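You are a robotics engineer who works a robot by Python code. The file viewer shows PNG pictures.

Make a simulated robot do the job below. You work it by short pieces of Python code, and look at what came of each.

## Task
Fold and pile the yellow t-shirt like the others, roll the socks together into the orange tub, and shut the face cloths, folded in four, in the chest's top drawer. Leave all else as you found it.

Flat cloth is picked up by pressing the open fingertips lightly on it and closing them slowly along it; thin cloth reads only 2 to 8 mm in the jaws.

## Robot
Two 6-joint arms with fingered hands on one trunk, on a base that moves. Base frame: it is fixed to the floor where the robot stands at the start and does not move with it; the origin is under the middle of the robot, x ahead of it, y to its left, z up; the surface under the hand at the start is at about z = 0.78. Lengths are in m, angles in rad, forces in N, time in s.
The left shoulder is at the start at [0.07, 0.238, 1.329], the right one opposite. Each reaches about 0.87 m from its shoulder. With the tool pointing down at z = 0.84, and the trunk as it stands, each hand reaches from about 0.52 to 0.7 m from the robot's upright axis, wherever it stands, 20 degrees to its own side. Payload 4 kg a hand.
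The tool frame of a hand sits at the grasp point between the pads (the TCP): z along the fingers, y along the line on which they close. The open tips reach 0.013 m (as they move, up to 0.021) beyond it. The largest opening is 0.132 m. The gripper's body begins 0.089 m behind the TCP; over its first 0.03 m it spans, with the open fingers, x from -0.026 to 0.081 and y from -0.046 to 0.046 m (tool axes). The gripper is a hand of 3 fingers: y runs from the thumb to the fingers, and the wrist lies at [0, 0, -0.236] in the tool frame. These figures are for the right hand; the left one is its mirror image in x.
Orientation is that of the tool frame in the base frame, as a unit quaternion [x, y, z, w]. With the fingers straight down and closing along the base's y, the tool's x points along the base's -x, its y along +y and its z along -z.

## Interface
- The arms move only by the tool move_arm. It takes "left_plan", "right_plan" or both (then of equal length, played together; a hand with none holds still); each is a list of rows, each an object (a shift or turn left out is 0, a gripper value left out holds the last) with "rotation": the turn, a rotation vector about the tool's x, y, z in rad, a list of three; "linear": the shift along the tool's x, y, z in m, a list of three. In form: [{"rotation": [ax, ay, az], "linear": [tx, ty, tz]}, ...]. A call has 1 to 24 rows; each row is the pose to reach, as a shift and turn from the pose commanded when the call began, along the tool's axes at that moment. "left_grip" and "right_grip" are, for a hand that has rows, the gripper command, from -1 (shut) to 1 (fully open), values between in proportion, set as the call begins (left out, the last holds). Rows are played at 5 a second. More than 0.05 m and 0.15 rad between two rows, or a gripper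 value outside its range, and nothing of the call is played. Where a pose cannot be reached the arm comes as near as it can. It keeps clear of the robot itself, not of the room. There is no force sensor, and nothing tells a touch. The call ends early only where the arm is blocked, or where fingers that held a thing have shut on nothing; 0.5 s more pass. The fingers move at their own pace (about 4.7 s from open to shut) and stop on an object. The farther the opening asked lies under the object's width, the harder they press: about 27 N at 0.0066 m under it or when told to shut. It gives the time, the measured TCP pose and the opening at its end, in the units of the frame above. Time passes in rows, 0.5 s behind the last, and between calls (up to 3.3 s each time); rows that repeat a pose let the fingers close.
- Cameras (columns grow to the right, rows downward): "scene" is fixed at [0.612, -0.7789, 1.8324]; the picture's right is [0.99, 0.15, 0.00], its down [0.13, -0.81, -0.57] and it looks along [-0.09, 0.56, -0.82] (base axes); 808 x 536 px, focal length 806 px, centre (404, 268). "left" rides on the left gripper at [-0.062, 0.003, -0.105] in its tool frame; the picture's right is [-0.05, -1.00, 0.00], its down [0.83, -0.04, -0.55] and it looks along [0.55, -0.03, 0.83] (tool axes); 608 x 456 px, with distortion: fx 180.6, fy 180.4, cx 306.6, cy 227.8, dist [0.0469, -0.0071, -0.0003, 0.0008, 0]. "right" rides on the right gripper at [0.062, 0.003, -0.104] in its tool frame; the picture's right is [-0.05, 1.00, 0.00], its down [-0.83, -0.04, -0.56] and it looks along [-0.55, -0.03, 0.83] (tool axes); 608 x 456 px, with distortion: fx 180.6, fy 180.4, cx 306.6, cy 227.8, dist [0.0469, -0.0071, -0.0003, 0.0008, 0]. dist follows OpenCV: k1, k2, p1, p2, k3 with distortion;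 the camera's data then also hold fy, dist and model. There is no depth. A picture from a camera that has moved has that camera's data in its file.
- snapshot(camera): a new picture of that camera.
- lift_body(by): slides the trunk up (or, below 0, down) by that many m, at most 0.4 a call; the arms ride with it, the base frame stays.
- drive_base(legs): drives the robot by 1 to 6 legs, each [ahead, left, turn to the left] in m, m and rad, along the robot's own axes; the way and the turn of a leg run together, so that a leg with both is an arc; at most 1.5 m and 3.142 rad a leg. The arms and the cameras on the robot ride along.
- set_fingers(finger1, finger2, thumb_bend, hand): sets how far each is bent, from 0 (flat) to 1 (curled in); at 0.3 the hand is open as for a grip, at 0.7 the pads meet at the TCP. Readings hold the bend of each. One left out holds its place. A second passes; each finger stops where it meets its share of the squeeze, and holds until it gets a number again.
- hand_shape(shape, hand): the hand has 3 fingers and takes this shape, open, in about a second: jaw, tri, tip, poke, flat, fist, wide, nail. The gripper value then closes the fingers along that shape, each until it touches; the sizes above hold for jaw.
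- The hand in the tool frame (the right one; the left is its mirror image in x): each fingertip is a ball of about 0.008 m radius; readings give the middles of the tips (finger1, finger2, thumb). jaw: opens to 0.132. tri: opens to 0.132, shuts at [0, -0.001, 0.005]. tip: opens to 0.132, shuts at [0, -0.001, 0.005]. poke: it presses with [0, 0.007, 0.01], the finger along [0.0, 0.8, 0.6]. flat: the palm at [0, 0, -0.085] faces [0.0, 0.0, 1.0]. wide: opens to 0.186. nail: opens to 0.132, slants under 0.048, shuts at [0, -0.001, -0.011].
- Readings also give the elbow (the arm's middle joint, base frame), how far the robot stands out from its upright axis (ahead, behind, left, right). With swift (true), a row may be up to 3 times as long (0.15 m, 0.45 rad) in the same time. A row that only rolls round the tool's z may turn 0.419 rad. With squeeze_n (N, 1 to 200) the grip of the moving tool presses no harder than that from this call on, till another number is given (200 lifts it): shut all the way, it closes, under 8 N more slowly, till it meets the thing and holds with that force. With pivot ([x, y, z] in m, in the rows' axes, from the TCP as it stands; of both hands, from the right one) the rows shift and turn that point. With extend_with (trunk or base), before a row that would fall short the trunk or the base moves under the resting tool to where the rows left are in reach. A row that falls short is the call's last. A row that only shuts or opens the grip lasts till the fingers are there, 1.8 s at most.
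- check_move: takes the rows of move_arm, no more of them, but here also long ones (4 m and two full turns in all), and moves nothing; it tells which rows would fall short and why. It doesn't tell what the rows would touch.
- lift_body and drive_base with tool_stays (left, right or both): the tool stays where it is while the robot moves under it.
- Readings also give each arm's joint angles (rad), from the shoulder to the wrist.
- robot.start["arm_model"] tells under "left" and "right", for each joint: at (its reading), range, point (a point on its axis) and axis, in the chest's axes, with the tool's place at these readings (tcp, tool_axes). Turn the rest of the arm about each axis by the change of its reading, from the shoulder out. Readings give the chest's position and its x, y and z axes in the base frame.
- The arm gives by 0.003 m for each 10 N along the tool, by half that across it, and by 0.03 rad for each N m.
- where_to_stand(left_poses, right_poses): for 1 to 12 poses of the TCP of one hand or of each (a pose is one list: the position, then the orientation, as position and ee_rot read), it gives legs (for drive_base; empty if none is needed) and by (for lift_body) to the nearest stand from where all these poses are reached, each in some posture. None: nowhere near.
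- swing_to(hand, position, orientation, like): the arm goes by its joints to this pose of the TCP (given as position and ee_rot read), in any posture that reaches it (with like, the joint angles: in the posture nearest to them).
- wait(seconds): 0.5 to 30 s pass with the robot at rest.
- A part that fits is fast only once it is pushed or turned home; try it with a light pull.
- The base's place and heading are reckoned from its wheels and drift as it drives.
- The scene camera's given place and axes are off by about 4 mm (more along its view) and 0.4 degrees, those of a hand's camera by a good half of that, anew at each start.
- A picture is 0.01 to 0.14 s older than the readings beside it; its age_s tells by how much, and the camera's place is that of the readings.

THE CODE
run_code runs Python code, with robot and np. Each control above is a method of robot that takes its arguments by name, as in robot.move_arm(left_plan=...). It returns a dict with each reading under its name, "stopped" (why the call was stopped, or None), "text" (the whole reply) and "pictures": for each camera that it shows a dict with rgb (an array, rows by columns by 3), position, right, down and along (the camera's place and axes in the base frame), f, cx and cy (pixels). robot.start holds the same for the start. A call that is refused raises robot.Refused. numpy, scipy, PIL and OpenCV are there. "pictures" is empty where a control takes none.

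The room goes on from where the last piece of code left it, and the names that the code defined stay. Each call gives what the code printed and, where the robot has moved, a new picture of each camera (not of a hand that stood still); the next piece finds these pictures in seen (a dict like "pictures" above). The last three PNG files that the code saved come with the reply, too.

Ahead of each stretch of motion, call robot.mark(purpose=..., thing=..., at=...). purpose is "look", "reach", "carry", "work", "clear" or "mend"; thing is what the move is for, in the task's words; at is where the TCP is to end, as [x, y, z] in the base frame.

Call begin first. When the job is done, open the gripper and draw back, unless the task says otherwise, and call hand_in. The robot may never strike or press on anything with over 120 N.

Request:
begin()

```text
The code runs in /workdir/runs/start0.
time_s: 0.0
left_position: [0.5445, 0.2367, 0.9135]
left_ee_rot: [0.0, 1.0, 0.0, -0.001]
left_grip_width: 0.1317
left_shape: jaw
left_bend: [0.3, 0.3, 0.3]
left_fingertips: [[-0.0117, 0.0738, 0.0047], [0.0123, 0.0745, 0.0046], [0.0, -0.0746, 0.0039]]
left_joint angles: [0.464, 0.0, 0.0, 1.508, 0.0, -1.972, 1.571]
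left_elbow: [0.24, 0.238, 1.055]
right_position: [0.3492, -0.3633, 0.9329]
right_ee_rot: [0.0, 1.0, 0.0, -0.001]
right_grip_width: 0.1317
right_shape: jaw
right_bend: [0.3, 0.3, 0.3]
right_fingertips: [[0.0115, 0.0738, 0.0047], [-0.0119, 0.0742, 0.0047], [-0.0005, -0.0752, 0.0042]]
right_joint angles: [-0.201, 0.897, 0.0, 2.197, 0.897, -1.768, -1.084]
right_elbow: [0.06, -0.488, 1.127]
trunk travel left (down, up): [-0.774, 0.166]
robot x, y, heading: [-0.0011, -0.0014, -0.002]
stands out: [0.63, 0.24, 0.32, 0.57]
chest position: [0.0028, -0.001, 1.3281]
chest axes: [[1.0, 0.0, -0.0021], [0.0, 1.0, 0.0008], [0.0021, -0.0008, 1.0]]
at 0 s; pictures: scene, right, left
```

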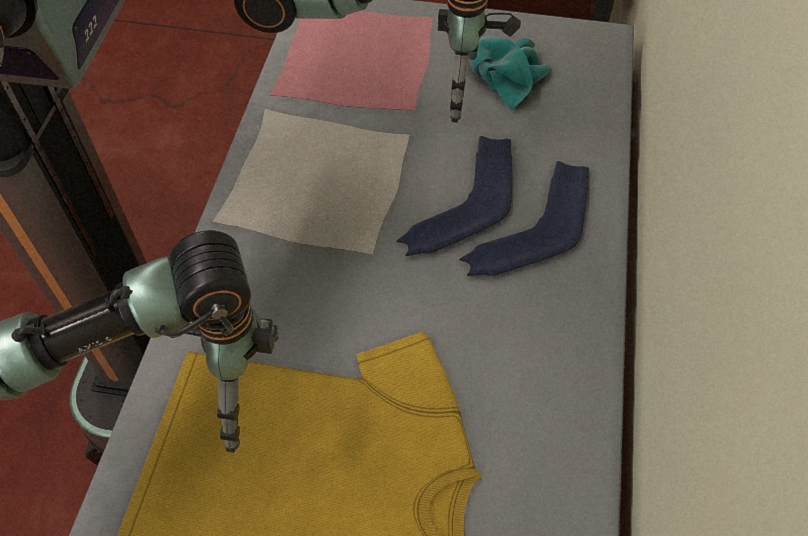

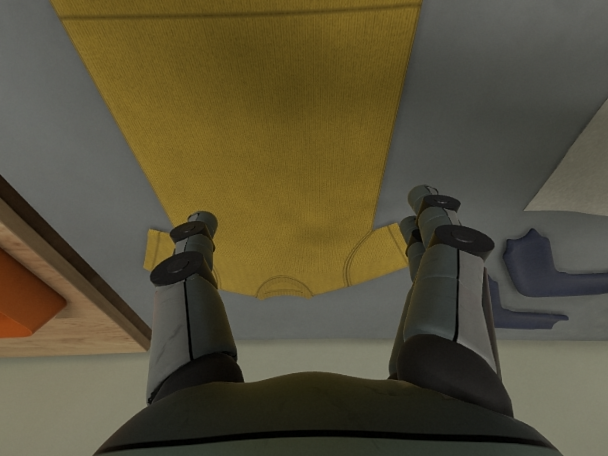

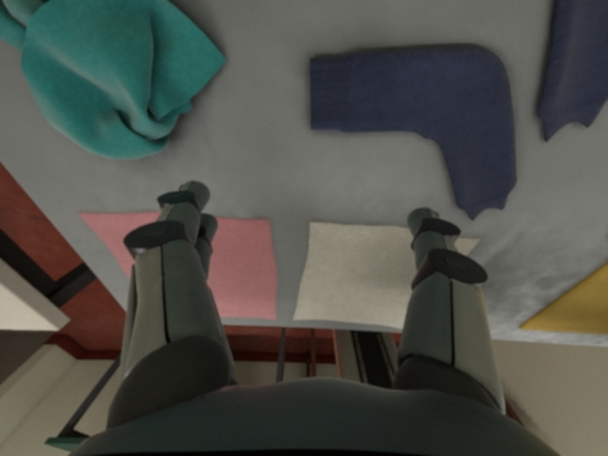

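```python
import numpy as np, cv2, json
from PIL import Image
s=robot.start
for k,v in s.items():
    if k!='pictures': print(k, v)
for c,p in s['pictures'].items():
    print(c,{k:v for k,v in p.items() if k!='rgb'})
    Image.fromarray(p['rgb']).resize((p['rgb'].shape[1]*2,p['rgb'].shape[0]*2),Image.LANCZOS).save(f'start_{c}.png')
print([m for m in dir(robot) if not m.startswith('_')])
```

```text
stopped None
text time_s: 0.0
left_position: [0.5445, 0.2367, 0.9135]
left_ee_rot: [0.0, 1.0, 0.0, -0.001]
left_grip_width: 0.1317
left_shape: jaw
left_bend: [0.3, 0.3, 0.3]
left_fingertips: [[-0.0117, 0.0738, 0.0047], [0.0123, 0.0745, 0.0046], [0.0, -0.0746, 0.0039]]
left_joint angles: [0.464, 0.0, 0.0, 1.508, 0.0, -1.972, 1.571]
left_elbow: [0.24, 0.238, 1.055]
right_position: [0.3492, -0.3633, 0.9329]
right_ee_rot: [0.0, 1.0, 0.0, -0.001]
right_grip_width: 0.1317
right_shape: jaw
right_bend: [0.3, 0.3, 0.3]
right_fingertips: [[0.0115, 0.0738, 0.0047], [-0.0119, 0.0742, 0.0047], [-0.0005, -0.0752, 0.0042]]
right_joint angles: [-0.201, 0.897, 0.0, 2.197, 0.897, -1.768, -1.084]
right_elbow: [0.06, -0.488, 1.127]
trunk travel left (down, up): [-0.774, 0.166]
robot x, y, heading: [-0.0011, -0.0014, -0.002]
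stands out: [0.63, 0.24, 0.32, 0.57]
chest position: [0.0028, -0.001, 1.3281]
chest axes: [[1.0, 0.0, -0.0021], [0.0, 1.0, 0.0008], [0.0021, -0.0008, 1.0]]
time_s 0.0
left_position [0.5445, 0.2367, 0.9135]
left_ee_rot [0.0, 1.0, 0.0, -0.001]
left_grip_width 0.1317
left_shape jaw
left_bend [0.3, 0.3, 0.3]
left_fingertips [[-0.0117, 0.0738, 0.0047], [0.0123, 0.0745, 0.0046], [0.0, -0.0746, 0.0039]]
left_joint angles [0.464, 0.0, 0.0, 1.508, 0.0, -1.972, 1.571]
left_elbow [0.24, 0.238, 1.055]
right_position [0.3492, -0.3633, 0.9329]
right_ee_rot [0.0, 1.0, 0.0, -0.001]
right_grip_width 0.1317
right_shape jaw
right_bend [0.3, 0.3, 0.3]
right_fingertips [[0.0115, 0.0738, 0.0047], [-0.0119, 0.0742, 0.0047], [-0.0005, -0.0752, 0.0042]]
right_joint angles [-0.201, 0.897, 0.0, 2.197, 0.897, -1.768, -1.084]
right_elbow [0.06, -0.488, 1.127]
trunk travel left (down, up) [-0.774, 0.166]
robot x, y, heading [-0.0011, -0.0014, -0.002]
stands out [0.63, 0.24, 0.32, 0.57]
chest position [0.0028, -0.001, 1.3281]
chest axes [[1.0, 0.0, -0.0021], [0.0, 1.0, 0.0008], [0.0021, -0.0008, 1.0]]
arm_model {'left': {'at': [0.46461, -0.00052, 0.0, 1.50814, 0.0, -1.97187, 1.57097], 'range': [[-1.15192, 2.96706], [-0.40143, 2.56563], [0.0, 0.0], [0.03491, 2.51327], [-2.86234, 2.86234], [-2.00713, 2.00713], [-3.00197, 3.00197]], 'point': [[0.0672, 0.1689, 0.0004], [0.0672, 0.2387, 0.0004], [0.1105, 0.2386, -0.0855], [0.2382, 0.2383, -0.2724], [0.3427, 0.2383, -0.2602], [0.54, 0.2384, -0.1759], [0.5401, 0.2383, -0.2309]], 'axis': [[0.0, -1.0, 0.0008], [0.8931, 0.0003, 0.4499], [0.0, 0.0, 0.0], [-0.0002, -1.0, 0.0012], [-0.9195, -0.0003, -0.3932], [-0.0002, -1.0, 0.0012], [-0.003, 0.0012, 1.0]], 'slides': [False, False, False, False, False, False, False], 'tcp': [0.5407, 0.2381, -0.4122], 'tool_axes':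 [[-1.0, 0.0, -0.003], [0.0, 1.0, -0.0012], [0.003, -0.0012, -1.0]]}, 'right': {'at': [-0.20071, 0.89797, 0.0, 2.19789, 0.89692, -1.76819, -1.08385], 'range': [[-1.15192, 2.96706], [-0.40143, 2.56563], [0.0, 0.0], [0.03491, 2.51327], [-2.86234, 2.86234], [-2.00713, 2.00713], [-3.00197, 3.00197]], 'point': [[0.0672, -0.1669, 0.0007], [0.0672, -0.2367, 0.0008], [0.0554, -0.3119, -0.0579], [0.0571, -0.4875, -0.2008], [0.1588, -0.4601, -0.199], [0.3446, -0.3617, -0.1565], [0.3447, -0.3617, -0.2115]], 'axis': [[0.0, -1.0, 0.0008], [-0.9803, 0.0002, 0.1973], [0.0, 0.0, 0.0], [0.1543, -0.6226, 0.7672], [0.866, 0.459, 0.1984], [0.4679, -0.8838, 0.0021], [0.003, -0.0008, -1.0]], 'slides': [False, False, False, False, False, False, False], 'tcp': [0.3453, -0.3618, -0.3928], 'tool_axes': [[-1.0, 0.0, -0.003], [0.0, 1.0, -0.0008], [0.003, -0.0008, -1.0]]}}
scene {'position': array([ 0.612 , -0.7789,  1.8324]), 'right': array([0.9882, 0.1531, 0.    ]), 'down': array([ 0.1258, -0.8122, -0.5696]), 'along': array([-0.0872,  0.5629, -0.8219]), 'f': 805.7, 'cx': 404.0, 'cy': 268.0, 'age_s': 0.044}
right {'position': array([ 0.2869, -0.3603,  1.0371]), 'right': array([5.090e-02, 9.987e-01, 3.000e-04]), 'down': array([ 0.8313, -0.0425,  0.5542]), 'along': array([ 0.5534, -0.028 , -0.8324]), 'f': 180.6, 'cx': 306.6, 'cy': 227.8, 'fy': 180.4, 'dist': array([ 0.0469, -0.0071, -0.0003,  0.0008,  0.    ]), 'model': 'radial', 'age_s': 0.029}
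left {'position': array([0.6071, 0.2405, 1.0174]), 'right': array([ 5.280e-02, -9.987e-01, -1.000e-04]), 'down': array([-0.8299, -0.044 ,  0.5561]), 'along': array([-0.5553, -0.0293, -0.8312]), 'f': 180.6, 'cx': 306.6, 'cy': 227.8, 'fy': 180.4, 'dist': array([ 0.0469, -0.0071, -0.0003,  0.0008,  0.    ]), 'model': 'radial', 'age_s': 0.043}
['Refused', 'start']
at 0 s; pictures: start_scene.png, start_right.png, start_left.png
```

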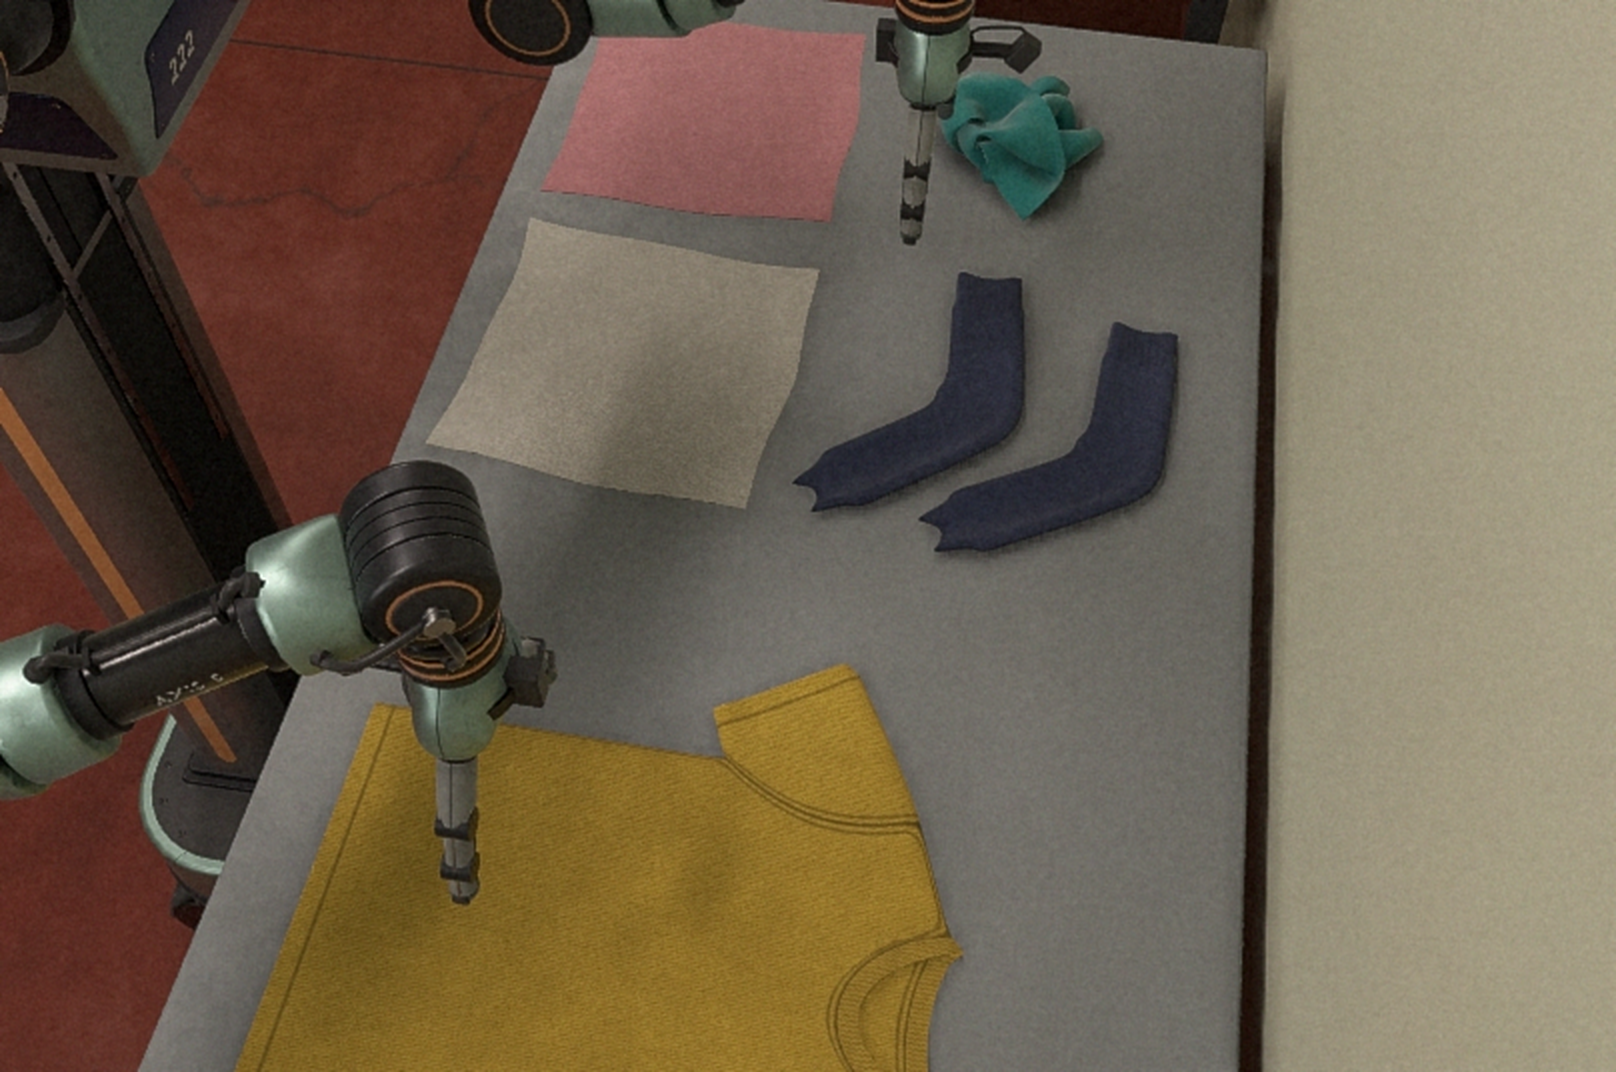

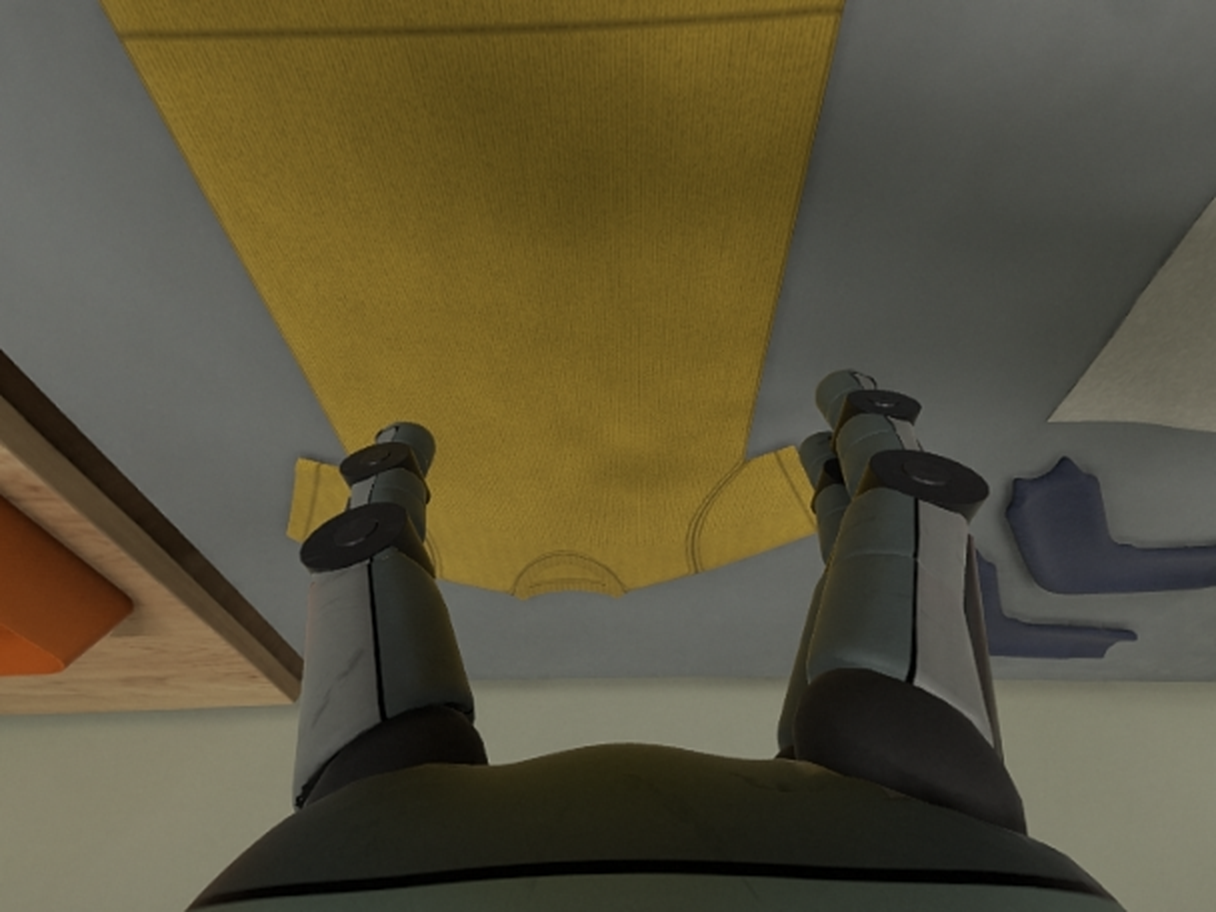

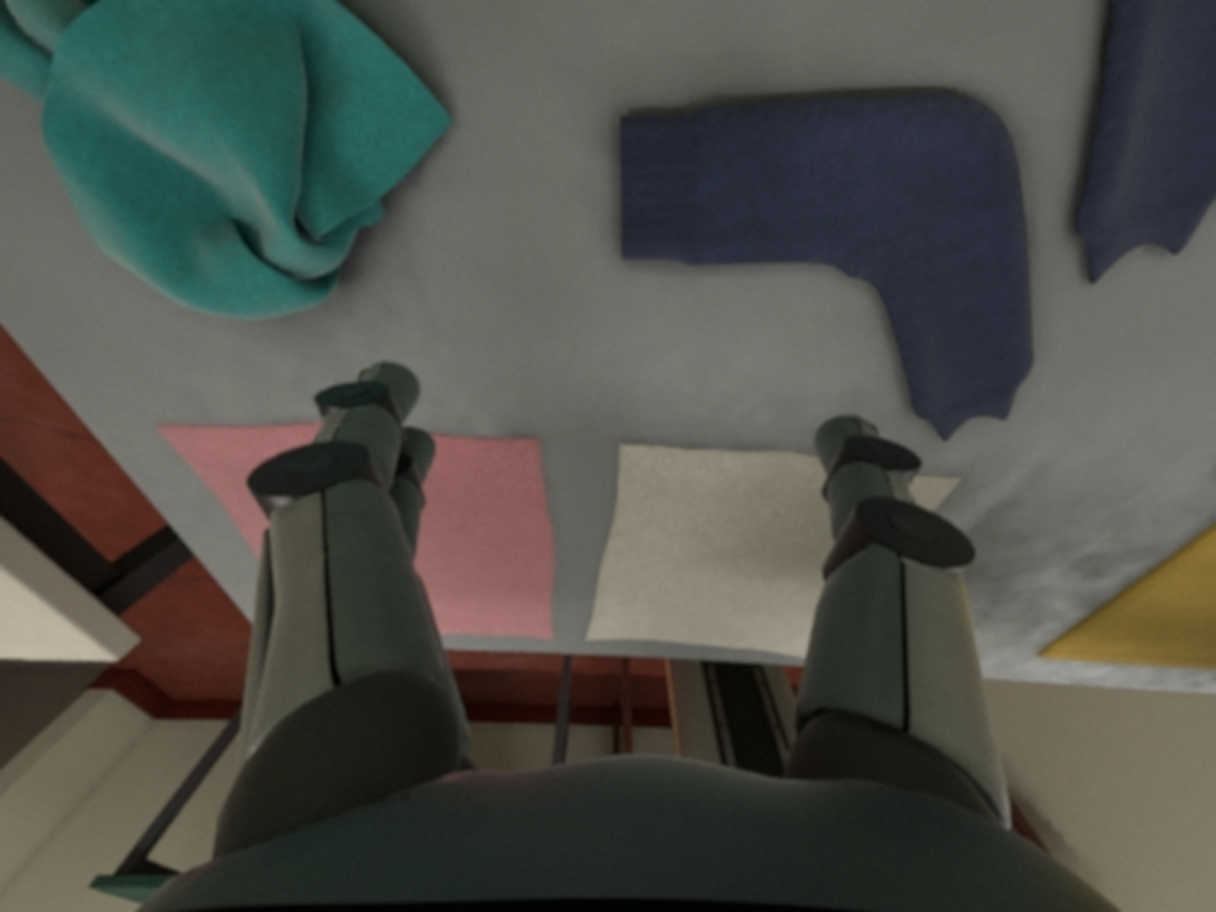

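```python
from scipy.spatial.transform import Rotation as Rot, Slerp
np.set_printoptions(precision=4,suppress=True,linewidth=160)
def ray(p,u,v):
    if 'dist' in p:
        K=np.array([[p['f'],0,p['cx']],[0,p['fy'],p['cy']],[0,0,1]])
        xy=cv2.undistortPointsIter(np.array([[[u,v]]],float),K,np.array(p['dist']),None,None,(3,100,1e-9))[0,0]
    else: xy=np.array([(u-p['cx'])/p['f'],(v-p['cy'])/p['f']])
    d=p['along']+xy[0]*p['right']+xy[1]*p['down']
    return np.array(p['position']),d/np.linalg.norm(d)
def bp(p,u,v,z=0.78):
    o,d=ray(p,u,v); return o+d*(z-o[2])/d[2]
def proj(p,P):
    P=np.asarray(P,float); D=P-p['position']
    zc=D@p['along']; x=(D@p['right'])/zc; y=(D@p['down'])/zc
    if 'dist' in p:
        k1,k2,p1,p2,k3=p['dist']; r2=x*x+y*y
        r2c=np.minimum(r2,6.0)
        f=1+k1*r2c+k2*r2c*r2c
        xd=x*f+2*p1*x*y+p2*(r2+2*x*x); yd=y*f+p1*(r2+2*y*y)+2*p2*x*y
        u=p['cx']+p['f']*xd; v=p['cy']+p['fy']*yd
    else: u=p['cx']+p['f']*x; v=p['cy']+p['f']*y
    u=np.where(zc>0.005,u,-1e4); v=np.where(zc>0.005,v,-1e4)
    return np.stack([u,v],-1)
def tri(obs):
    A=np.zeros((3,3));b=np.zeros(3)
    for p,u,v in obs:
        o,d=ray(p,u,v); M=np.eye(3)-np.outer(d,d); A+=M; b+=M@o
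    X=np.linalg.solve(A,b)
    return X,[float(np.linalg.norm(np.cross(X-ray(p,u,v)[0],ray(p,u,v)[1]))) for p,u,v in obs]
def ortho(p,xr,yr,z=0.78,res=0.001,name=None,grid=0.05,gain=1.0,pts=None):
    # picture: up = +x, left = +y
    xs=np.arange(xr[1],xr[0],-res); ys=np.arange(yr[1],yr[0],-res)
    X,Y=np.meshgrid(xs,ys,indexing='ij')
    uv=proj(p,np.stack([X,Y,np.full_like(X,z)],-1)).astype(np.float32)
    im=cv2.remap(p['rgb'],uv[...,0],uv[...,1],cv2.INTER_CUBIC)
    im=np.clip(im.astype(float)*gain,0,255).astype(np.uint8)
    if grid:
        ov=im.copy()
        for x in np.arange(np.ceil(xr[0]/grid)*grid,xr[1],grid):
            r=int(round((xr[1]-x)/res)); cv2.line(ov,(0,r),(im.shape[1],r),(255,255,255),1)
        for y in np.arange(np.ceil(yr[0]/grid)*grid,yr[1],grid):
            c=int(round((yr[1]-y)/res)); cv2.line(ov,(c,0),(c,im.shape[0]),(255,255,255),1)
        im=cv2.addWeighted(ov,0.25,im,0.75,0)
        for x in np.arange(np.ceil(xr[0]/grid)*grid,xr[1],grid):
            r=int(round((xr[1]-x)/res)); cv2.putText(im,f'{x:.2f}',(2,r-2),0,0.4,(0,255,255),1)
        for y in np.arange(np.ceil(yr[0]/grid)*grid,yr[1],grid):
            c=int(round((yr[1]-y)/res)); cv2.putText(im,f'{y:.2f}',(c-16,12),0,0.4,(0,255,255),1)
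    if pts is not None:
        for q in pts:
            cv2.circle(im,(int(round((yr[1]-q[1])/res)),int(round((xr[1]-q[0])/res))),4,(255,0,0),1)
    if name: Image.fromarray(im).save(name)
    return im
def crop(p,box,k,name,gain=1.0):
    a=p['rgb'][box[1]:box[3],box[0]:box[2]]
    a=np.clip(a.astype(float)*gain,0,255).astype(np.uint8)
    Image.fromarray(a).resize((int(a.shape[1]*k),int(a.shape[0]*k)),Image.LANCZOS).save(name)
P0=robot.start['pictures']
ortho(P0['scene'],(0.1,0.95),(-0.7,0.75),name='o_scene.png',gain=1.3)
ortho(P0['right'],(0.1,0.95),(-1.2,0.2),name='o_right.png',gain=1.5)
ortho(P0['left'],(0.1,0.95),(-0.3,0.8),name='o_left.png',gain=1.3)
# table height by triangulation
print(tri([(P0['scene'],409.5,135),(P0['left'],310,222)]))
print(tri([(P0['scene'],415,110),(P0['left'],270,219.5)]))
print(tri([(P0['scene'],373,253.5),(P0['left'],480,239),(P0['right'],524.5,210)]))
print(tri([(P0['scene'],188.5,352),(P0['left'],520,328)]))
print(tri([(P0['scene'],361.5,379),(P0['right'],373,229)]))
```

```text
(array([0.4647, 0.2271, 0.785 ]), [0.0018693637658505915, 0.0018693637658505648])
(array([0.4667, 0.2868, 0.7881]), [0.0008136430812078055, 0.0008136430812078182])
(array([ 0.444 , -0.0387,  0.7827]), [0.003151184092453245, 0.00138178491858608, 0.0034792520864179084])
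(array([ 0.2093, -0.2592,  0.7866]), [0.0011768117886413005, 0.0011768117886411206])
(array([ 0.4688, -0.2562,  0.7749]), [0.002202517539135104, 0.002202517539135])
at 0 s; pictures: o_scene.png, o_right.png, o_left.png
```

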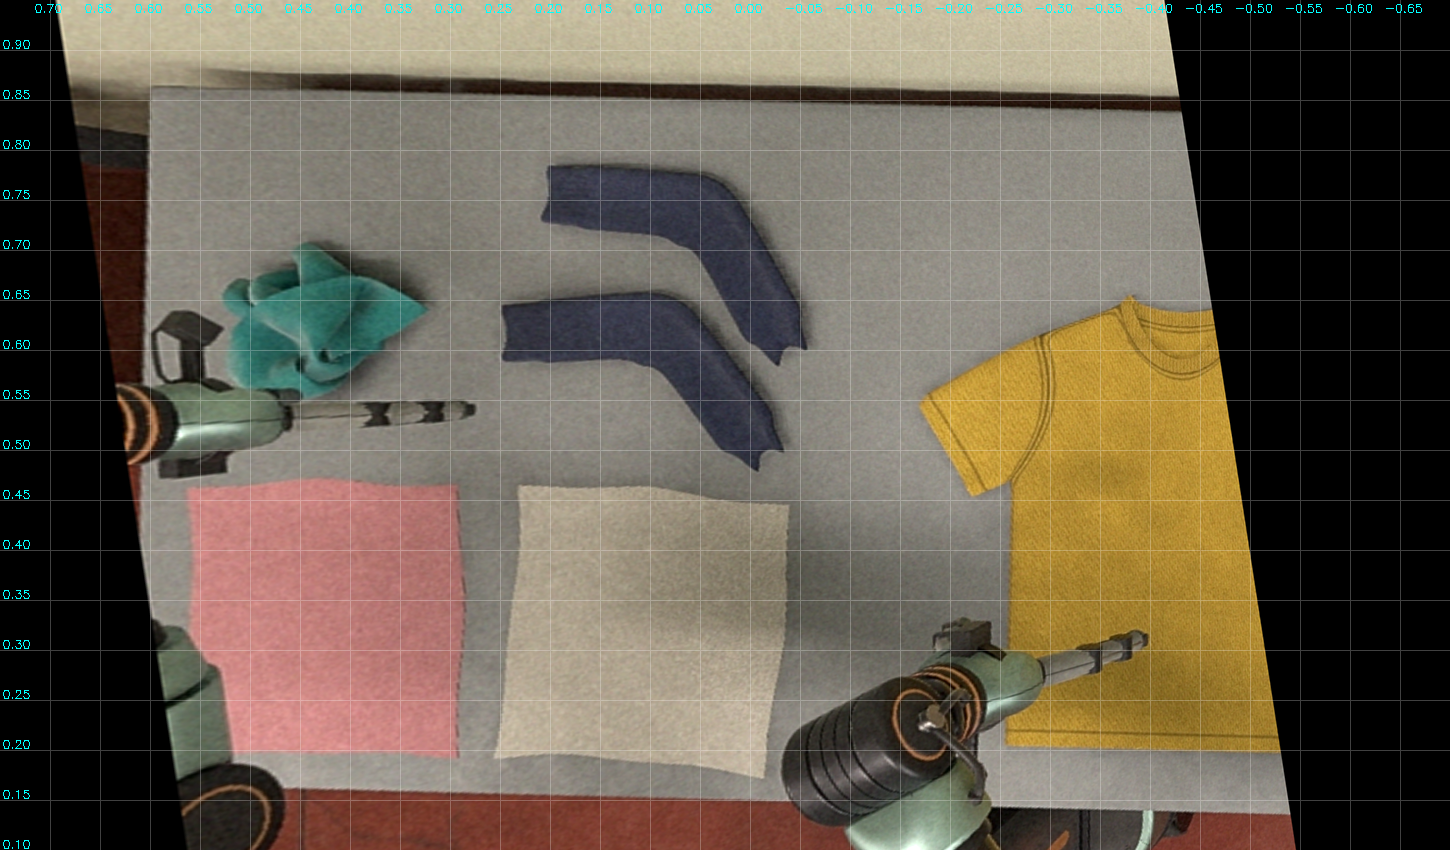

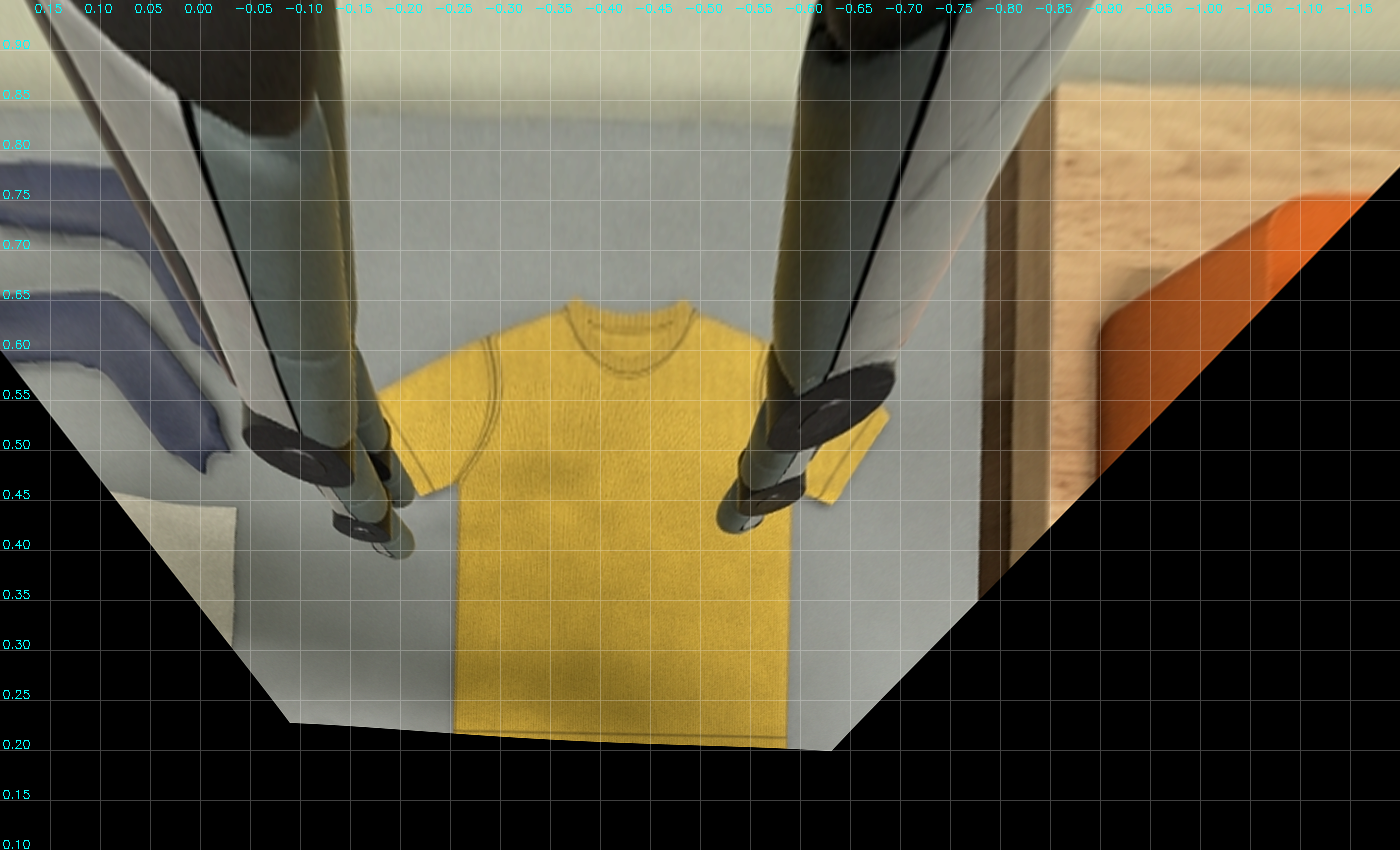

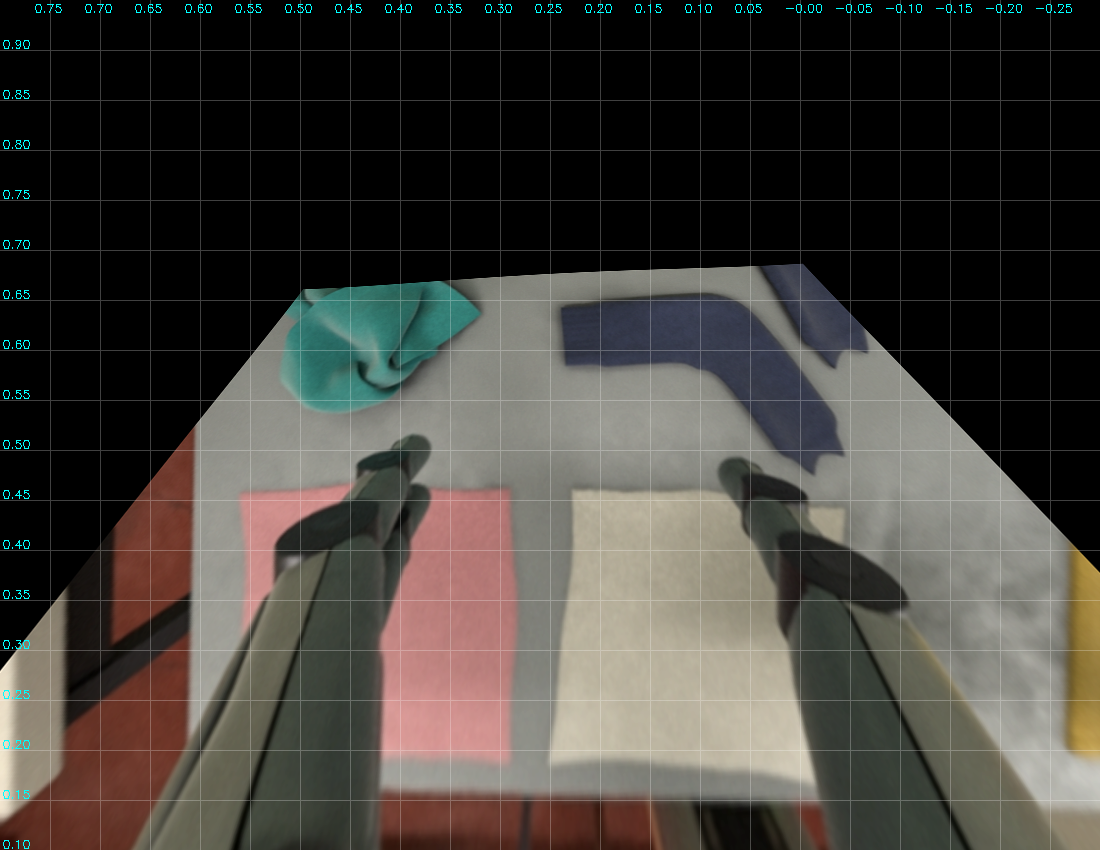

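```python
import time
S=dict(robot.start)
cmd={}
def sync(r=None,hands=('left','right')):
    r=r or S
    for h in hands: cmd[h]=(np.array(r[h+'_position'],float),Rot.from_quat(r[h+'_ee_rot']))
sync()
RD=Rot.from_quat([0,1,0,0])
def down(yaw=0,tilt=0,tdir=0):
    # yaw (deg) about the vertical; fingers then leaned by tilt (deg) so that they point toward heading tdir (deg)
    a=np.radians(tdir); ax=np.array([np.sin(a),-np.cos(a),0])
    return Rot.from_rotvec(ax*np.radians(tilt))*Rot.from_euler('z',yaw,degrees=True)*RD
def rel(h,p,R):
    p0,R0=cmd[h]
    return {'linear':[float(x) for x in R0.inv().apply(np.asarray(p)-p0)],'rotation':[float(x) for x in (R0.inv()*R).as_rotvec()]}
def seg_n(a,b,dl=0.045,dr=0.14):
    return max(1,int(np.ceil(np.linalg.norm(np.asarray(b[0])-a[0])/dl-1e-9)),int(np.ceil((a[1].inv()*b[1]).magnitude()/dr-1e-9)))
def interp(a,b,n):
    d=(a[1].inv()*b[1]).as_rotvec()
    return [(np.asarray(a[0])+(np.asarray(b[0])-a[0])*t,a[1]*Rot.from_rotvec(d*t)) for t in np.arange(1,n+1)/n]
def path(h,wps,dl=0.045,dr=0.14,start=None):
    out=[];a=start or cmd[h]
    for w in wps:
        b=(np.array(w[0],float),w[1] if w[1] is not None else a[1])
        n=seg_n(a,b,w[2] if len(w)>2 else dl,dr)
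        out+=interp(a,b,n); a=b
    return out
def show(r):
    print('t',r['time_s'],'stopped',r['stopped'],'base',r['robot x, y, heading'],'chest z',r['chest position'][2])
    for h in ('left','right'):
        e=np.array(r[h+'_position'])-cmd[h][0]
        print(' ',h,r[h+'_position'],'err',e,'ang %.3f'%(cmd[h][1].inv()*Rot.from_quat(r[h+'_ee_rot'])).magnitude(),'w',r[h+'_grip_width'],'q',r[h+'_joint angles'])
def play(L=None,R=None,lg=None,rg=None,quiet=False,**kw):
    global S
    n=max(len(L or []),len(R or []))
    if L and len(L)<n: L=L+[L[-1]]*(n-len(L))
    if R and len(R)<n: R=R+[R[-1]]*(n-len(R))
    k=int(np.ceil(n/24)); m=int(np.ceil(n/k))
    for i in range(0,n,m):
        a=dict(kw)
        if L:
            a['left_plan']=[rel('left',*q) for q in L[i:i+m]]
            if lg is not None: a['left_grip']=float(lg)
        if R:
            a['right_plan']=[rel('right',*q) for q in R[i:i+m]]
            if rg is not None: a['right_grip']=float(rg)
        t0=time.time()
        r=robot.move_arm(**a); S=r
        if L: cmd['left']=L[i:i+m][-1]
        if R: cmd['right']=R[i:i+m][-1]
        bad=r['stopped'] is not None
        for h,P in (('left',L),('right',R)):
            if P and np.linalg.norm(np.array(r[h+'_position'])-cmd[h][0])>0.015: bad=True
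        if bad:
            print('!!',r['text']); show(r); sync(r); raise RuntimeError('move fell short')
    if not quiet: show(r); print('  wall %.1f'%(time.time()-t0))
    return r
def check(h,poses):
    r=robot.check_move(**{h+'_plan':[rel(h,*q) for q in poses]}); return r['text']
print(check('right',[(np.array([0.33,-0.62,1.17]),down(-80,15,-80))]))
print(check('right',[(np.array([0.33,-0.62,1.10]),down(-70,10,-70))]))
```

```text
right hand would fall short: row 1 (row 1: the arm can't take that pose from this posture; short by 0.305 m and 1.222 rad; the last pose is in reach with the trunk moved by -0.2 m; with extend_with the robot looks for a place from which the rows are in reach)
right fingertips at the last pose, as now bent (base frame): [[0.399, -0.596, 1.163], [0.403, -0.619, 1.17], [0.255, -0.633, 1.167]]
right hand would fall short: row 1 (row 1: the arm can't take that pose from this posture; short by 0.263 m and 1.047 rad; the last pose is in reach with the trunk moved by -0.3 m; with extend_with the robot looks for a place from which the rows are in reach)
right fingertips at the last pose, as now bent (base frame): [[0.394, -0.584, 1.094], [0.402, -0.606, 1.098], [0.258, -0.646, 1.097]]
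at 0 s; pictures: scene
```

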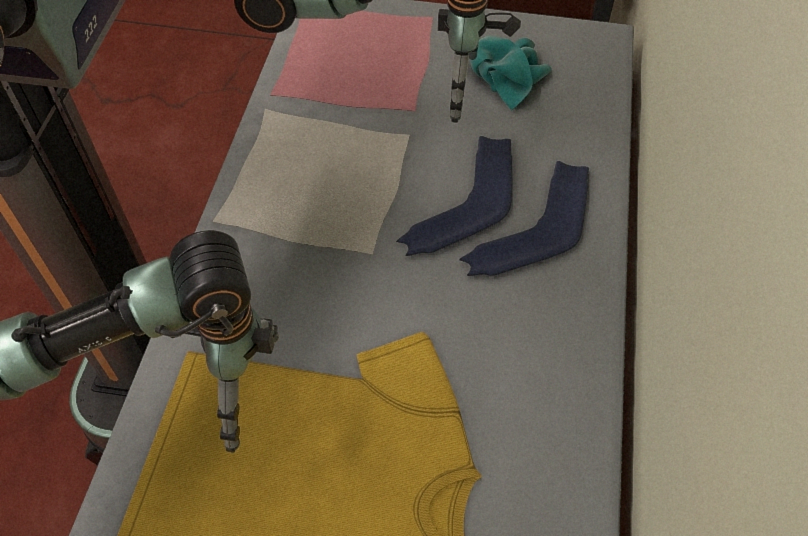

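```python
from scipy.optimize import least_squares
AM=robot.start['arm_model']
IDX=[0,1,3,4,5,6]
def _rod(a,t):
    K=np.array([[0,-a[2],a[1]],[a[2],0,-a[0]],[-a[1],a[0],0]])
    return np.eye(3)+np.sin(t)*K+(1-np.cos(t))*K@K
MD={}
for h in ('left','right'):
    m=AM[h]
    MD[h]=dict(at=np.array(m['at'])[IDX],rng=np.array(m['range'])[IDX],pt=np.array(m['point'])[IDX],ax=np.array([np.array(m['axis'][i])/np.linalg.norm(m['axis'][i]) for i in IDX]),tcp=np.array(m['tcp']),R=Rot.from_matrix(np.array(m['tool_axes']).T).as_matrix())
def fk_c(h,q,full=False):
    m=MD[h]; R=np.eye(3); t=np.zeros(3); pts=[];axs=[]
    for i in range(6):
        pts.append(R@m['pt'][i]+t); axs.append(R@m['ax'][i])
        Ri=_rod(m['ax'][i],q[i]-m['at'][i]); ti=m['pt'][i]-Ri@m['pt'][i]
        t=R@ti+t; R=R@Ri
    if full: return R@m['tcp']+t,R@m['R'],np.array(pts),np.array(axs)
    return R@m['tcp']+t,R@m['R']
def chest_now(r=None):
    r=r or S
    return np.array(r['chest position']),Rot.from_matrix(np.array(r['chest axes']).T).as_matrix()
def chest_at(x,y,th,z):
    Rz=Rot.from_euler('z',th).as_matrix()
    return np.array([x,y,z])+Rz@np.array([0.0039,0.0004,0]),Rz
def qnow(h): return np.array(S[h+'_joint angles'])[IDX]
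def ik(h,p,R,q0=None,ch=None,it=60):
    ch=ch or chest_now(); pc=ch[1].T@(np.asarray(p)-ch[0]); Rc=ch[1].T@R.as_matrix()
    q=np.array(qnow(h) if q0 is None else q0,float); lo,hi=MD[h]['rng'].T
    for k in range(it):
        t,Rm,pts,axs=fk_c(h,q,True)
        e=np.r_[pc-t,0.3*Rot.from_matrix(Rc@Rm.T).as_rotvec()]
        if np.linalg.norm(e)<2e-5: break
        J=np.r_[np.cross(axs,t-pts).T,0.3*axs.T]
        dq=J.T@np.linalg.solve(J@J.T+1e-4*np.eye(6),e)
        mx=np.abs(dq).max()
        if mx>0.3: dq*=0.3/mx
        q=np.clip(q+dq,lo+0.005,hi-0.005)
    return q,float(np.linalg.norm(e))
def margin(h,q):
    lo,hi=MD[h]['rng'].T; return float(np.minimum(q-lo,hi-q).min())
def sim(h,poses,ch=None,q0=None,verbose=False):
    q=qnow(h) if q0 is None else q0; worst=0;mm=9;jump=0
    for i,(p,R) in enumerate(poses):
        q2,e=ik(h,p,R,q,ch); 
        if i>0 or q0 is None: jump=max(jump,np.abs(q2-q).max())
        q=q2; worst=max(worst,e); mm=min(mm,margin(h,q))
        if verbose: print(i,np.round(p,3),np.round(q,2),'e %.4f m %.2f'%(e,margin(h,q)))
    return dict(err=round(worst,4),margin=round(mm,2),jump=round(jump,2),q=np.round(q,2))
for h in ('left','right'):
    print(ik(h,*cmd[h]))
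for p,R in [([0.33,-0.62,1.05],down(-70,35,-70)),([0.33,-0.70,1.10],down(-70,40,-70)),([0.30,-0.75,1.15],down(-80,45,-80)),([0.25,-0.75,1.15],down(-80,50,-80)),([0.30,-0.62,0.97],down(-70,10,-70)),([0.35,-0.7,1.2],down(-70,55,-70))]:
    print(p,sim('right',path('right',[(p,R)])))
```

```text
(array([ 0.471 , -0.0027,  1.4933, -0.0025, -1.9663,  1.571 ]), 1.3691609305147173e-07)
(array([-0.1906,  0.8823,  2.1866,  0.8873, -1.7797, -1.0975]), 1.6259454691903353e-06)
[0.33, -0.62, 1.05] {'err': 0.1338, 'margin': 0.25, 'jump': np.float64(0.58), 'q': array([-0.47,  1.77,  2.18,  1.04, -1.41,  0.51])}
[0.33, -0.7, 1.1] {'err': 0.1811, 'margin': 0.14, 'jump': np.float64(0.45), 'q': array([-0.03,  1.35,  2.04,  0.89, -1.87,  0.11])}
[0.3, -0.75, 1.15] {'err': 0.2095, 'margin': 0.0, 'jump': np.float64(0.45), 'q': array([ 0.14,  1.35,  1.98,  0.88, -2.  ,  0.14])}
[0.25, -0.75, 1.15] {'err': 0.2435, 'margin': 0.0, 'jump': np.float64(0.6), 'q': array([-0.2 ,  1.5 ,  2.17,  0.89, -2.  ,  0.6 ])}
[0.3, -0.62, 0.97] {'err': 0.1447, 'margin': 0.33, 'jump': np.float64(0.52), 'q': array([-0.58,  1.7 ,  1.89,  1.41, -1.03,  0.04])}
[0.35, -0.7, 1.2] {'err': 0.1754, 'margin': 0.0, 'jump': np.float64(0.48), 'q': array([ 0.16,  1.37,  2.15,  0.76, -2.  ,  0.09])}
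at 0 s; pictures: none, as the robot has not moved
```

```python
def best_ik(h,p,R,ch,seeds=None):
    seeds=seeds or [np.array([0.3,0.1,1.5,0.0,-1.6,0.0]),np.array([0.0,0.7,1.8,0.7,-1.5,0.0]),np.array([0.3,0.1,1.5,0.0,-1.6,1.5]),np.array([0.3,0.1,1.5,0.0,-1.6,-1.5])]
    b=None
    for s_ in seeds:
        q,e=ik(h,p,R,s_,ch,it=40)
        if b is None or e<b[1]: b=(q,e)
        if e<1e-4: break
    return b
for cz in (1.20,1.328,1.42):
    ch=chest_at(0,0,0,cz); print('chest',cz,' cols y=',np.arange(0.2,-0.71,-0.05).round(2))
    for x in np.arange(0.8,0.09,-0.05):
        line=''
        for y in np.arange(0.2,-0.71,-0.05):
            q,e=best_ik('right',[x,y,0.79],down(0),ch,[np.array([0.2,0.3,1.5,0.3,-1.6,-1.5])])
            line+=' %2d'%min(99,int(margin('right',q)*10)) if e<1e-3 else '  .'
        print('%.2f'%x,line)
```

```text
chest 1.2  cols y= [ 0.2   0.15  0.1   0.05  0.   -0.05 -0.1  -0.15 -0.2  -0.25 -0.3  -0.35 -0.4  -0.45 -0.5  -0.55 -0.6  -0.65 -0.7 ]
0.80   .  .  .  .  .  .  .  .  .  .  .  .  .  .  .  .  .  .  .
0.75   .  .  .  .  .  .  .  .  .  .  .  .  .  .  .  .  .  .  .
0.70   .  .  .  .  .  .  .  .  .  .  .  .  .  .  .  .  .  .  .
0.65   .  .  .  .  .  0  1  2  3  3  3  3  4  .  .  .  .  .  .
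0.60   .  .  .  .  .  0  1  1  1  1  1  1  2  2  3  1  .  .  .
0.55   .  .  .  .  .  .  0  0  0  0  0  0  1  1  2  3  4  .  .
0.50   .  .  .  .  .  .  .  .  .  .  .  0  0  1  2  2  3  4  .
0.45   .  .  .  .  .  .  .  .  .  .  .  0  1  1  2  3  3  4  4
0.40   .  .  .  .  .  .  .  .  .  .  .  0  2  3  4  5  5  5  4
0.35   .  .  .  .  .  .  .  .  .  .  .  1  4  5  .  .  .  .  6
0.30   .  .  .  .  .  .  .  .  .  .  0  1  .  .  .  .  .  .  .
0.25   .  .  .  .  .  .  .  .  .  .  0  .  .  .  .  .  .  .  .
0.20   .  .  .  .  .  .  .  .  .  .  .  .  .  .  .  .  .  .  .
0.15   .  .  .  .  .  .  .  .  .  .  .  .  .  .  .  .  .  .  .
0.10   .  .  .  .  .  .  .  .  .  .  .  .  .  .  .  .  .  .  .
chest 1.328  cols y= [ 0.2   0.15  0.1   0.05  0.   -0.05 -0.1  -0.15 -0.2  -0.25 -0.3  -0.35 -0.4  -0.45 -0.5  -0.55 -0.6  -0.65 -0.7 ]
0.80   .  .  .  .  .  .  .  .  .  .  .  .  .  .  .  .  .  .  .
0.75   .  .  .  .  .  .  .  .  .  .  .  .  .  .  .  .  .  .  .
0.70   .  .  .  .  .  .  .  .  .  .  .  .  .  .  .  .  .  .  .
0.65   .  .  .  .  .  .  .  .  .  .  .  .  .  .  .  .  .  .  .
0.60   .  .  .  .  .  1  1  2  3  4  5  5  4  .  .  .  .  .  .
0.55   .  .  .  .  .  0  1  2  3  4  4  4  5  5  5  .  .  .  .
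0.50   .  .  .  .  .  .  0  1  3  3  3  3  4  4  5  6  2  .  .
0.45   .  .  .  .  .  .  0  1  2  3  3  3  4  4  5  5  6  2  .
0.40   .  .  .  .  .  .  .  1  2  2  3  3  4  5  5  6  6  6  .
0.35   .  .  .  .  .  .  .  0  2  2  3  4  4  5  6  7  7  7  6
0.30   .  .  .  .  .  .  .  .  2  3  3  4  5  6  6  6  7  8  8
0.25   .  .  .  .  .  .  .  .  1  3  3  4  4  4  3  2  3  4  7
0.20   .  .  .  .  .  .  .  .  1  2  2  3  2  0  .  .  .  .  3
0.15   .  .  .  .  .  .  .  .  1  2  2  1  .  .  .  .  .  .  .
0.10   .  .  .  .  .  .  .  .  0  0  0  .  .  .  .  .  .  .  .
chest 1.42  cols y= [ 0.2   0.15  0.1   0.05  0.   -0.05 -0.1  -0.15 -0.2  -0.25 -0.3  -0.35 -0.4  -0.45 -0.5  -0.55 -0.6  -0.65 -0.7 ]
0.80   .  .  .  .  .  .  .  .  .  .  .  .  .  .  .  .  .  .  .
0.75   .  .  .  .  .  .  .  .  .  .  .  .  .  .  .  .  .  .  .
0.70   .  .  .  .  .  .  .  .  .  .  .  .  .  .  .  .  .  .  .
0.65   .  .  .  .  .  .  .  .  .  .  .  .  .  .  .  .  .  .  .
0.60   .  .  .  .  .  .  .  .  .  .  .  .  .  .  .  .  .  .  .
0.55   .  .  .  .  .  .  1  2  3  4  5  4  .  .  .  .  .  .  .
0.50   .  .  .  .  .  0  1  2  3  4  5  6  7  6  1  .  .  .  .
0.45   .  .  .  .  .  0  1  2  3  4  5  6  6  7  7  4  .  .  .
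0.40   .  .  .  .  .  .  0  1  3  4  5  6  6  7  7  8  4  .  .
0.35   .  .  .  .  .  .  0  1  2  4  5  6  6  7  7  8  8  3  .
0.30   .  .  .  .  .  .  .  1  2  4  6  6  7  8  8  9  9  6  .
0.25   .  .  .  .  .  .  .  0  2  4  6  6  6  6  6  7  7  8  3
0.20   .  .  .  .  .  .  .  0  2  4  5  4  4  4  4  5  5  7  5
0.15   .  .  .  .  .  .  .  0  2  3  3  3  3  3  3  3  4  5  5
0.10   .  .  .  .  .  .  .  0  2  2  2  2  1  1  1  1  2  3  4
at 0 s; pictures: none, as the robot has not moved
```

```python
res=[]
for x in (0.35,0.4,0.45,0.5):
  for y in (-0.4,-0.5,-0.6,-0.7):
    for z in (1.0,1.05,1.1,1.15):
      for tilt,td in ((0,0),(20,-80),(20,-45),(30,-45)):
        r_=sim('right',path('right',[([x,y,z],down(-80,tilt,td))]))
        if r_['err']<1e-3 and r_['margin']>0.08: res.append((z,x,y,tilt,td,r_['margin'],r_['q']))
res.sort(key=lambda a:-a[0])
for a in res[:25]: print(a)
```

```text
(1.1, 0.5, -0.5, 30, -45, 0.19, array([ 0.27,  1.  ,  2.01,  0.65, -1.81,  0.06]))
(1.1, 0.5, -0.7, 20, -80, 0.18, array([ 0.73,  0.94,  1.16,  0.42, -1.82, -0.65]))
(1.05, 0.4, -0.4, 20, -45, 0.15, array([-0.01,  1.1 ,  2.36,  0.86, -1.85,  0.45]))
(1.05, 0.45, -0.6, 0, 0, 0.13, array([ 0.39,  1.1 ,  1.39,  1.04, -1.88, -0.34]))
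(1.05, 0.45, -0.6, 20, -80, 0.32, array([-0.51,  2.  ,  1.7 ,  1.53, -1.03,  0.17]))
(1.05, 0.5, -0.5, 20, -45, 0.18, array([ 0.29,  0.91,  1.86,  0.69, -1.83, -0.04]))
(1.05, 0.5, -0.5, 30, -45, 0.3, array([ 0.16,  0.95,  1.99,  0.57, -1.71,  0.06]))
(1.05, 0.5, -0.6, 20, -80, 0.11, array([ 0.48,  0.86,  1.5 ,  0.48, -1.9 , -0.37]))
(1.05, 0.5, -0.6, 20, -45, 0.35, array([ 0.26,  1.12,  1.6 ,  0.87, -1.6 , -0.18]))
(1.05, 0.5, -0.7, 0, 0, 0.15, array([ 1.13,  0.85,  0.46,  0.33, -1.73, -0.92]))
(1.05, 0.5, -0.7, 20, -80, 0.28, array([ 0.63,  0.92,  1.14,  0.45, -1.71, -0.61]))
(1.0, 0.4, -0.4, 0, 0, 0.1, array([ 0.07,  0.95,  2.06,  1.04, -1.91,  0.24]))
(1.0, 0.4, -0.4, 20, -45, 0.2, array([-0.11,  0.95,  2.31,  0.66, -1.81,  0.34]))
(1.0, 0.4, -0.4, 30, -45, 0.11, array([-0.19,  0.81,  2.4 ,  0.34, -1.81,  0.27]))
(1.0, 0.4, -0.5, 0, 0, 0.28, array([-0.2 ,  1.47,  1.85,  1.42, -1.41,  0.1 ]))
(1.0, 0.4, -0.5, 20, -80, 0.23, array([-0.08,  1.15,  2.05,  0.82, -1.78,  0.21]))
(1.0, 0.45, -0.4, 30, -45, 0.13, array([ 0.01,  0.56,  2.24,  0.17, -1.87,  0.01]))
(1.0, 0.45, -0.5, 0, 0, 0.14, array([ 0.24,  0.97,  1.67,  0.99, -1.87, -0.09]))
(1.0, 0.45, -0.5, 20, -45, 0.32, array([-0.08,  1.2 ,  1.99,  0.88, -1.51,  0.21]))
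(1.0, 0.45, -0.6, 0, 0, 0.23, array([ 0.32,  1.05,  1.36,  1.  , -1.78, -0.37]))
(1.0, 0.45, -0.6, 20, -80, 0.3, array([ 0.14,  1.06,  1.66,  0.72, -1.71, -0.16]))
(1.0, 0.45, -0.7, 0, 0, 0.27, array([ 0.66,  0.99,  0.84,  0.73, -1.73, -0.78]))
(1.0, 0.5, -0.4, 30, -45, 0.15, array([ 0.17,  0.41,  2.07,  0.05, -1.86, -0.14]))
(1.0, 0.5, -0.5, 20, -45, 0.28, array([ 0.21,  0.85,  1.82,  0.61, -1.73, -0.05]))
(1.0, 0.5, -0.5, 30, -45, 0.32, array([ 0.08,  0.87,  1.94,  0.47, -1.61,  0.03]))
at 0 s; pictures: none, as the robot has not moved
```

```python
P=path('right',[([0.47,-0.58,1.05],down(-80,20,-60))])
print(len(P),sim('right',P)); print(check('right',P))
robot.mark(purpose='look',thing='the other folded t-shirts and the chest',at=[0.47,-0.58,1.05])
r=play(R=P)
p=r['pictures']['right']; PL1=p
crop(p,(0,0,608,456),2.2,'r.png',1.4)
```

```text
11 {'err': 0.0016, 'margin': 0.33, 'jump': np.float64(0.17), 'q': array([-0.47,  1.97,  1.75,  1.47, -0.96,  0.24])}
right hand would fall short: row 5, 6, 7 (row 5: the arm can't take that pose from this posture; short by 0.013 m and 0.07 rad; another posture of the arm reaches the last pose; with extend_with the robot looks for a place from which the rows are in reach)
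right fingertips at the last pose, as now bent (base frame): [[0.54, -0.556, 1.052], [0.543, -0.578, 1.059], [0.396, -0.595, 1.039]]
!! time_s: 1.7
left_position: [0.5441, 0.2365, 0.9141]
left_ee_rot: [0.0, 1.0, 0.001, -0.001]
left_grip_width: 0.1317
left_shape: jaw
left_bend: [0.3, 0.3, 0.3]
left_fingertips: [[-0.0117, 0.0738, 0.0047], [0.0123, 0.0745, 0.0046], [0.0, -0.0746, 0.0039]]
left_joint angles: [0.466, 0.0, 0.0, 1.511, -0.002, -1.976, 1.571]
left_elbow: [0.241, 0.238, 1.055]
right_position: [0.4, -0.4509, 0.9803]
right_ee_rot: [0.278, 0.958, -0.024, 0.069]
right_grip_width: 0.1317
right_shape: jaw
right_bend: [0.3, 0.3, 0.3]
right_fingertips: [[0.0115, 0.0738, 0.0047], [-0.0119, 0.0742, 0.0047], [-0.0005, -0.0752, 0.0042]]
right_joint angles: [-0.386, 1.616, 0.0, 2.084, 1.262, -1.161, -0.4]
right_elbow: [0.103, -0.558, 1.33]
right hand out of reach, approached as far as the arm can: row 5 (row 5: the arm can't take that pose from this posture; short by 0.013 m and 0.07 rad)
right joints allow a turn about the tool's z of: [3.316, -2.618]
trunk travel left (down, up): [-0.774, 0.166]
robot x, y, heading: [-0.0011, -0.0014, -0.002]
stands out: [0.63, 0.24, 0.32, 0.63]
chest position: [0.0027, -0.0016, 1.3273]
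chest axes: [[1.0, 0.0001, -0.002], [-0.0001, 1.0, 0.0012], [0.002, -0.0012, 1.0]]
t 1.7 stopped None base [-0.0011, -0.0014, -0.002] chest z 1.3273
  left [0.5441, 0.2365, 0.9141] err [-0.0004 -0.0002  0.0006] ang 0.002 w 0.1317 q [0.466, 0.0, 0.0, 1.511, -0.002, -1.976, 1.571]
  right [0.4, -0.4509, 0.9803] err [-0.07    0.1291 -0.0697] ang 0.849 w 0.1317 q [-0.386, 1.616, 0.0, 2.084, 1.262, -1.161, -0.4]
Traceback (most recent call last):
  File "code7", line 5, in <module>
    r=play(R=P)
  File "code3", line 57, in play
    print('!!',r['text']); show(r); sync(r); raise RuntimeError('move fell short')
                                             ^^^^^^^^^^^^^^^^^^^^^^^^^^^^^^^^^^^^^
RuntimeError: move fell short
at 2 s; pictures: scene, right
```

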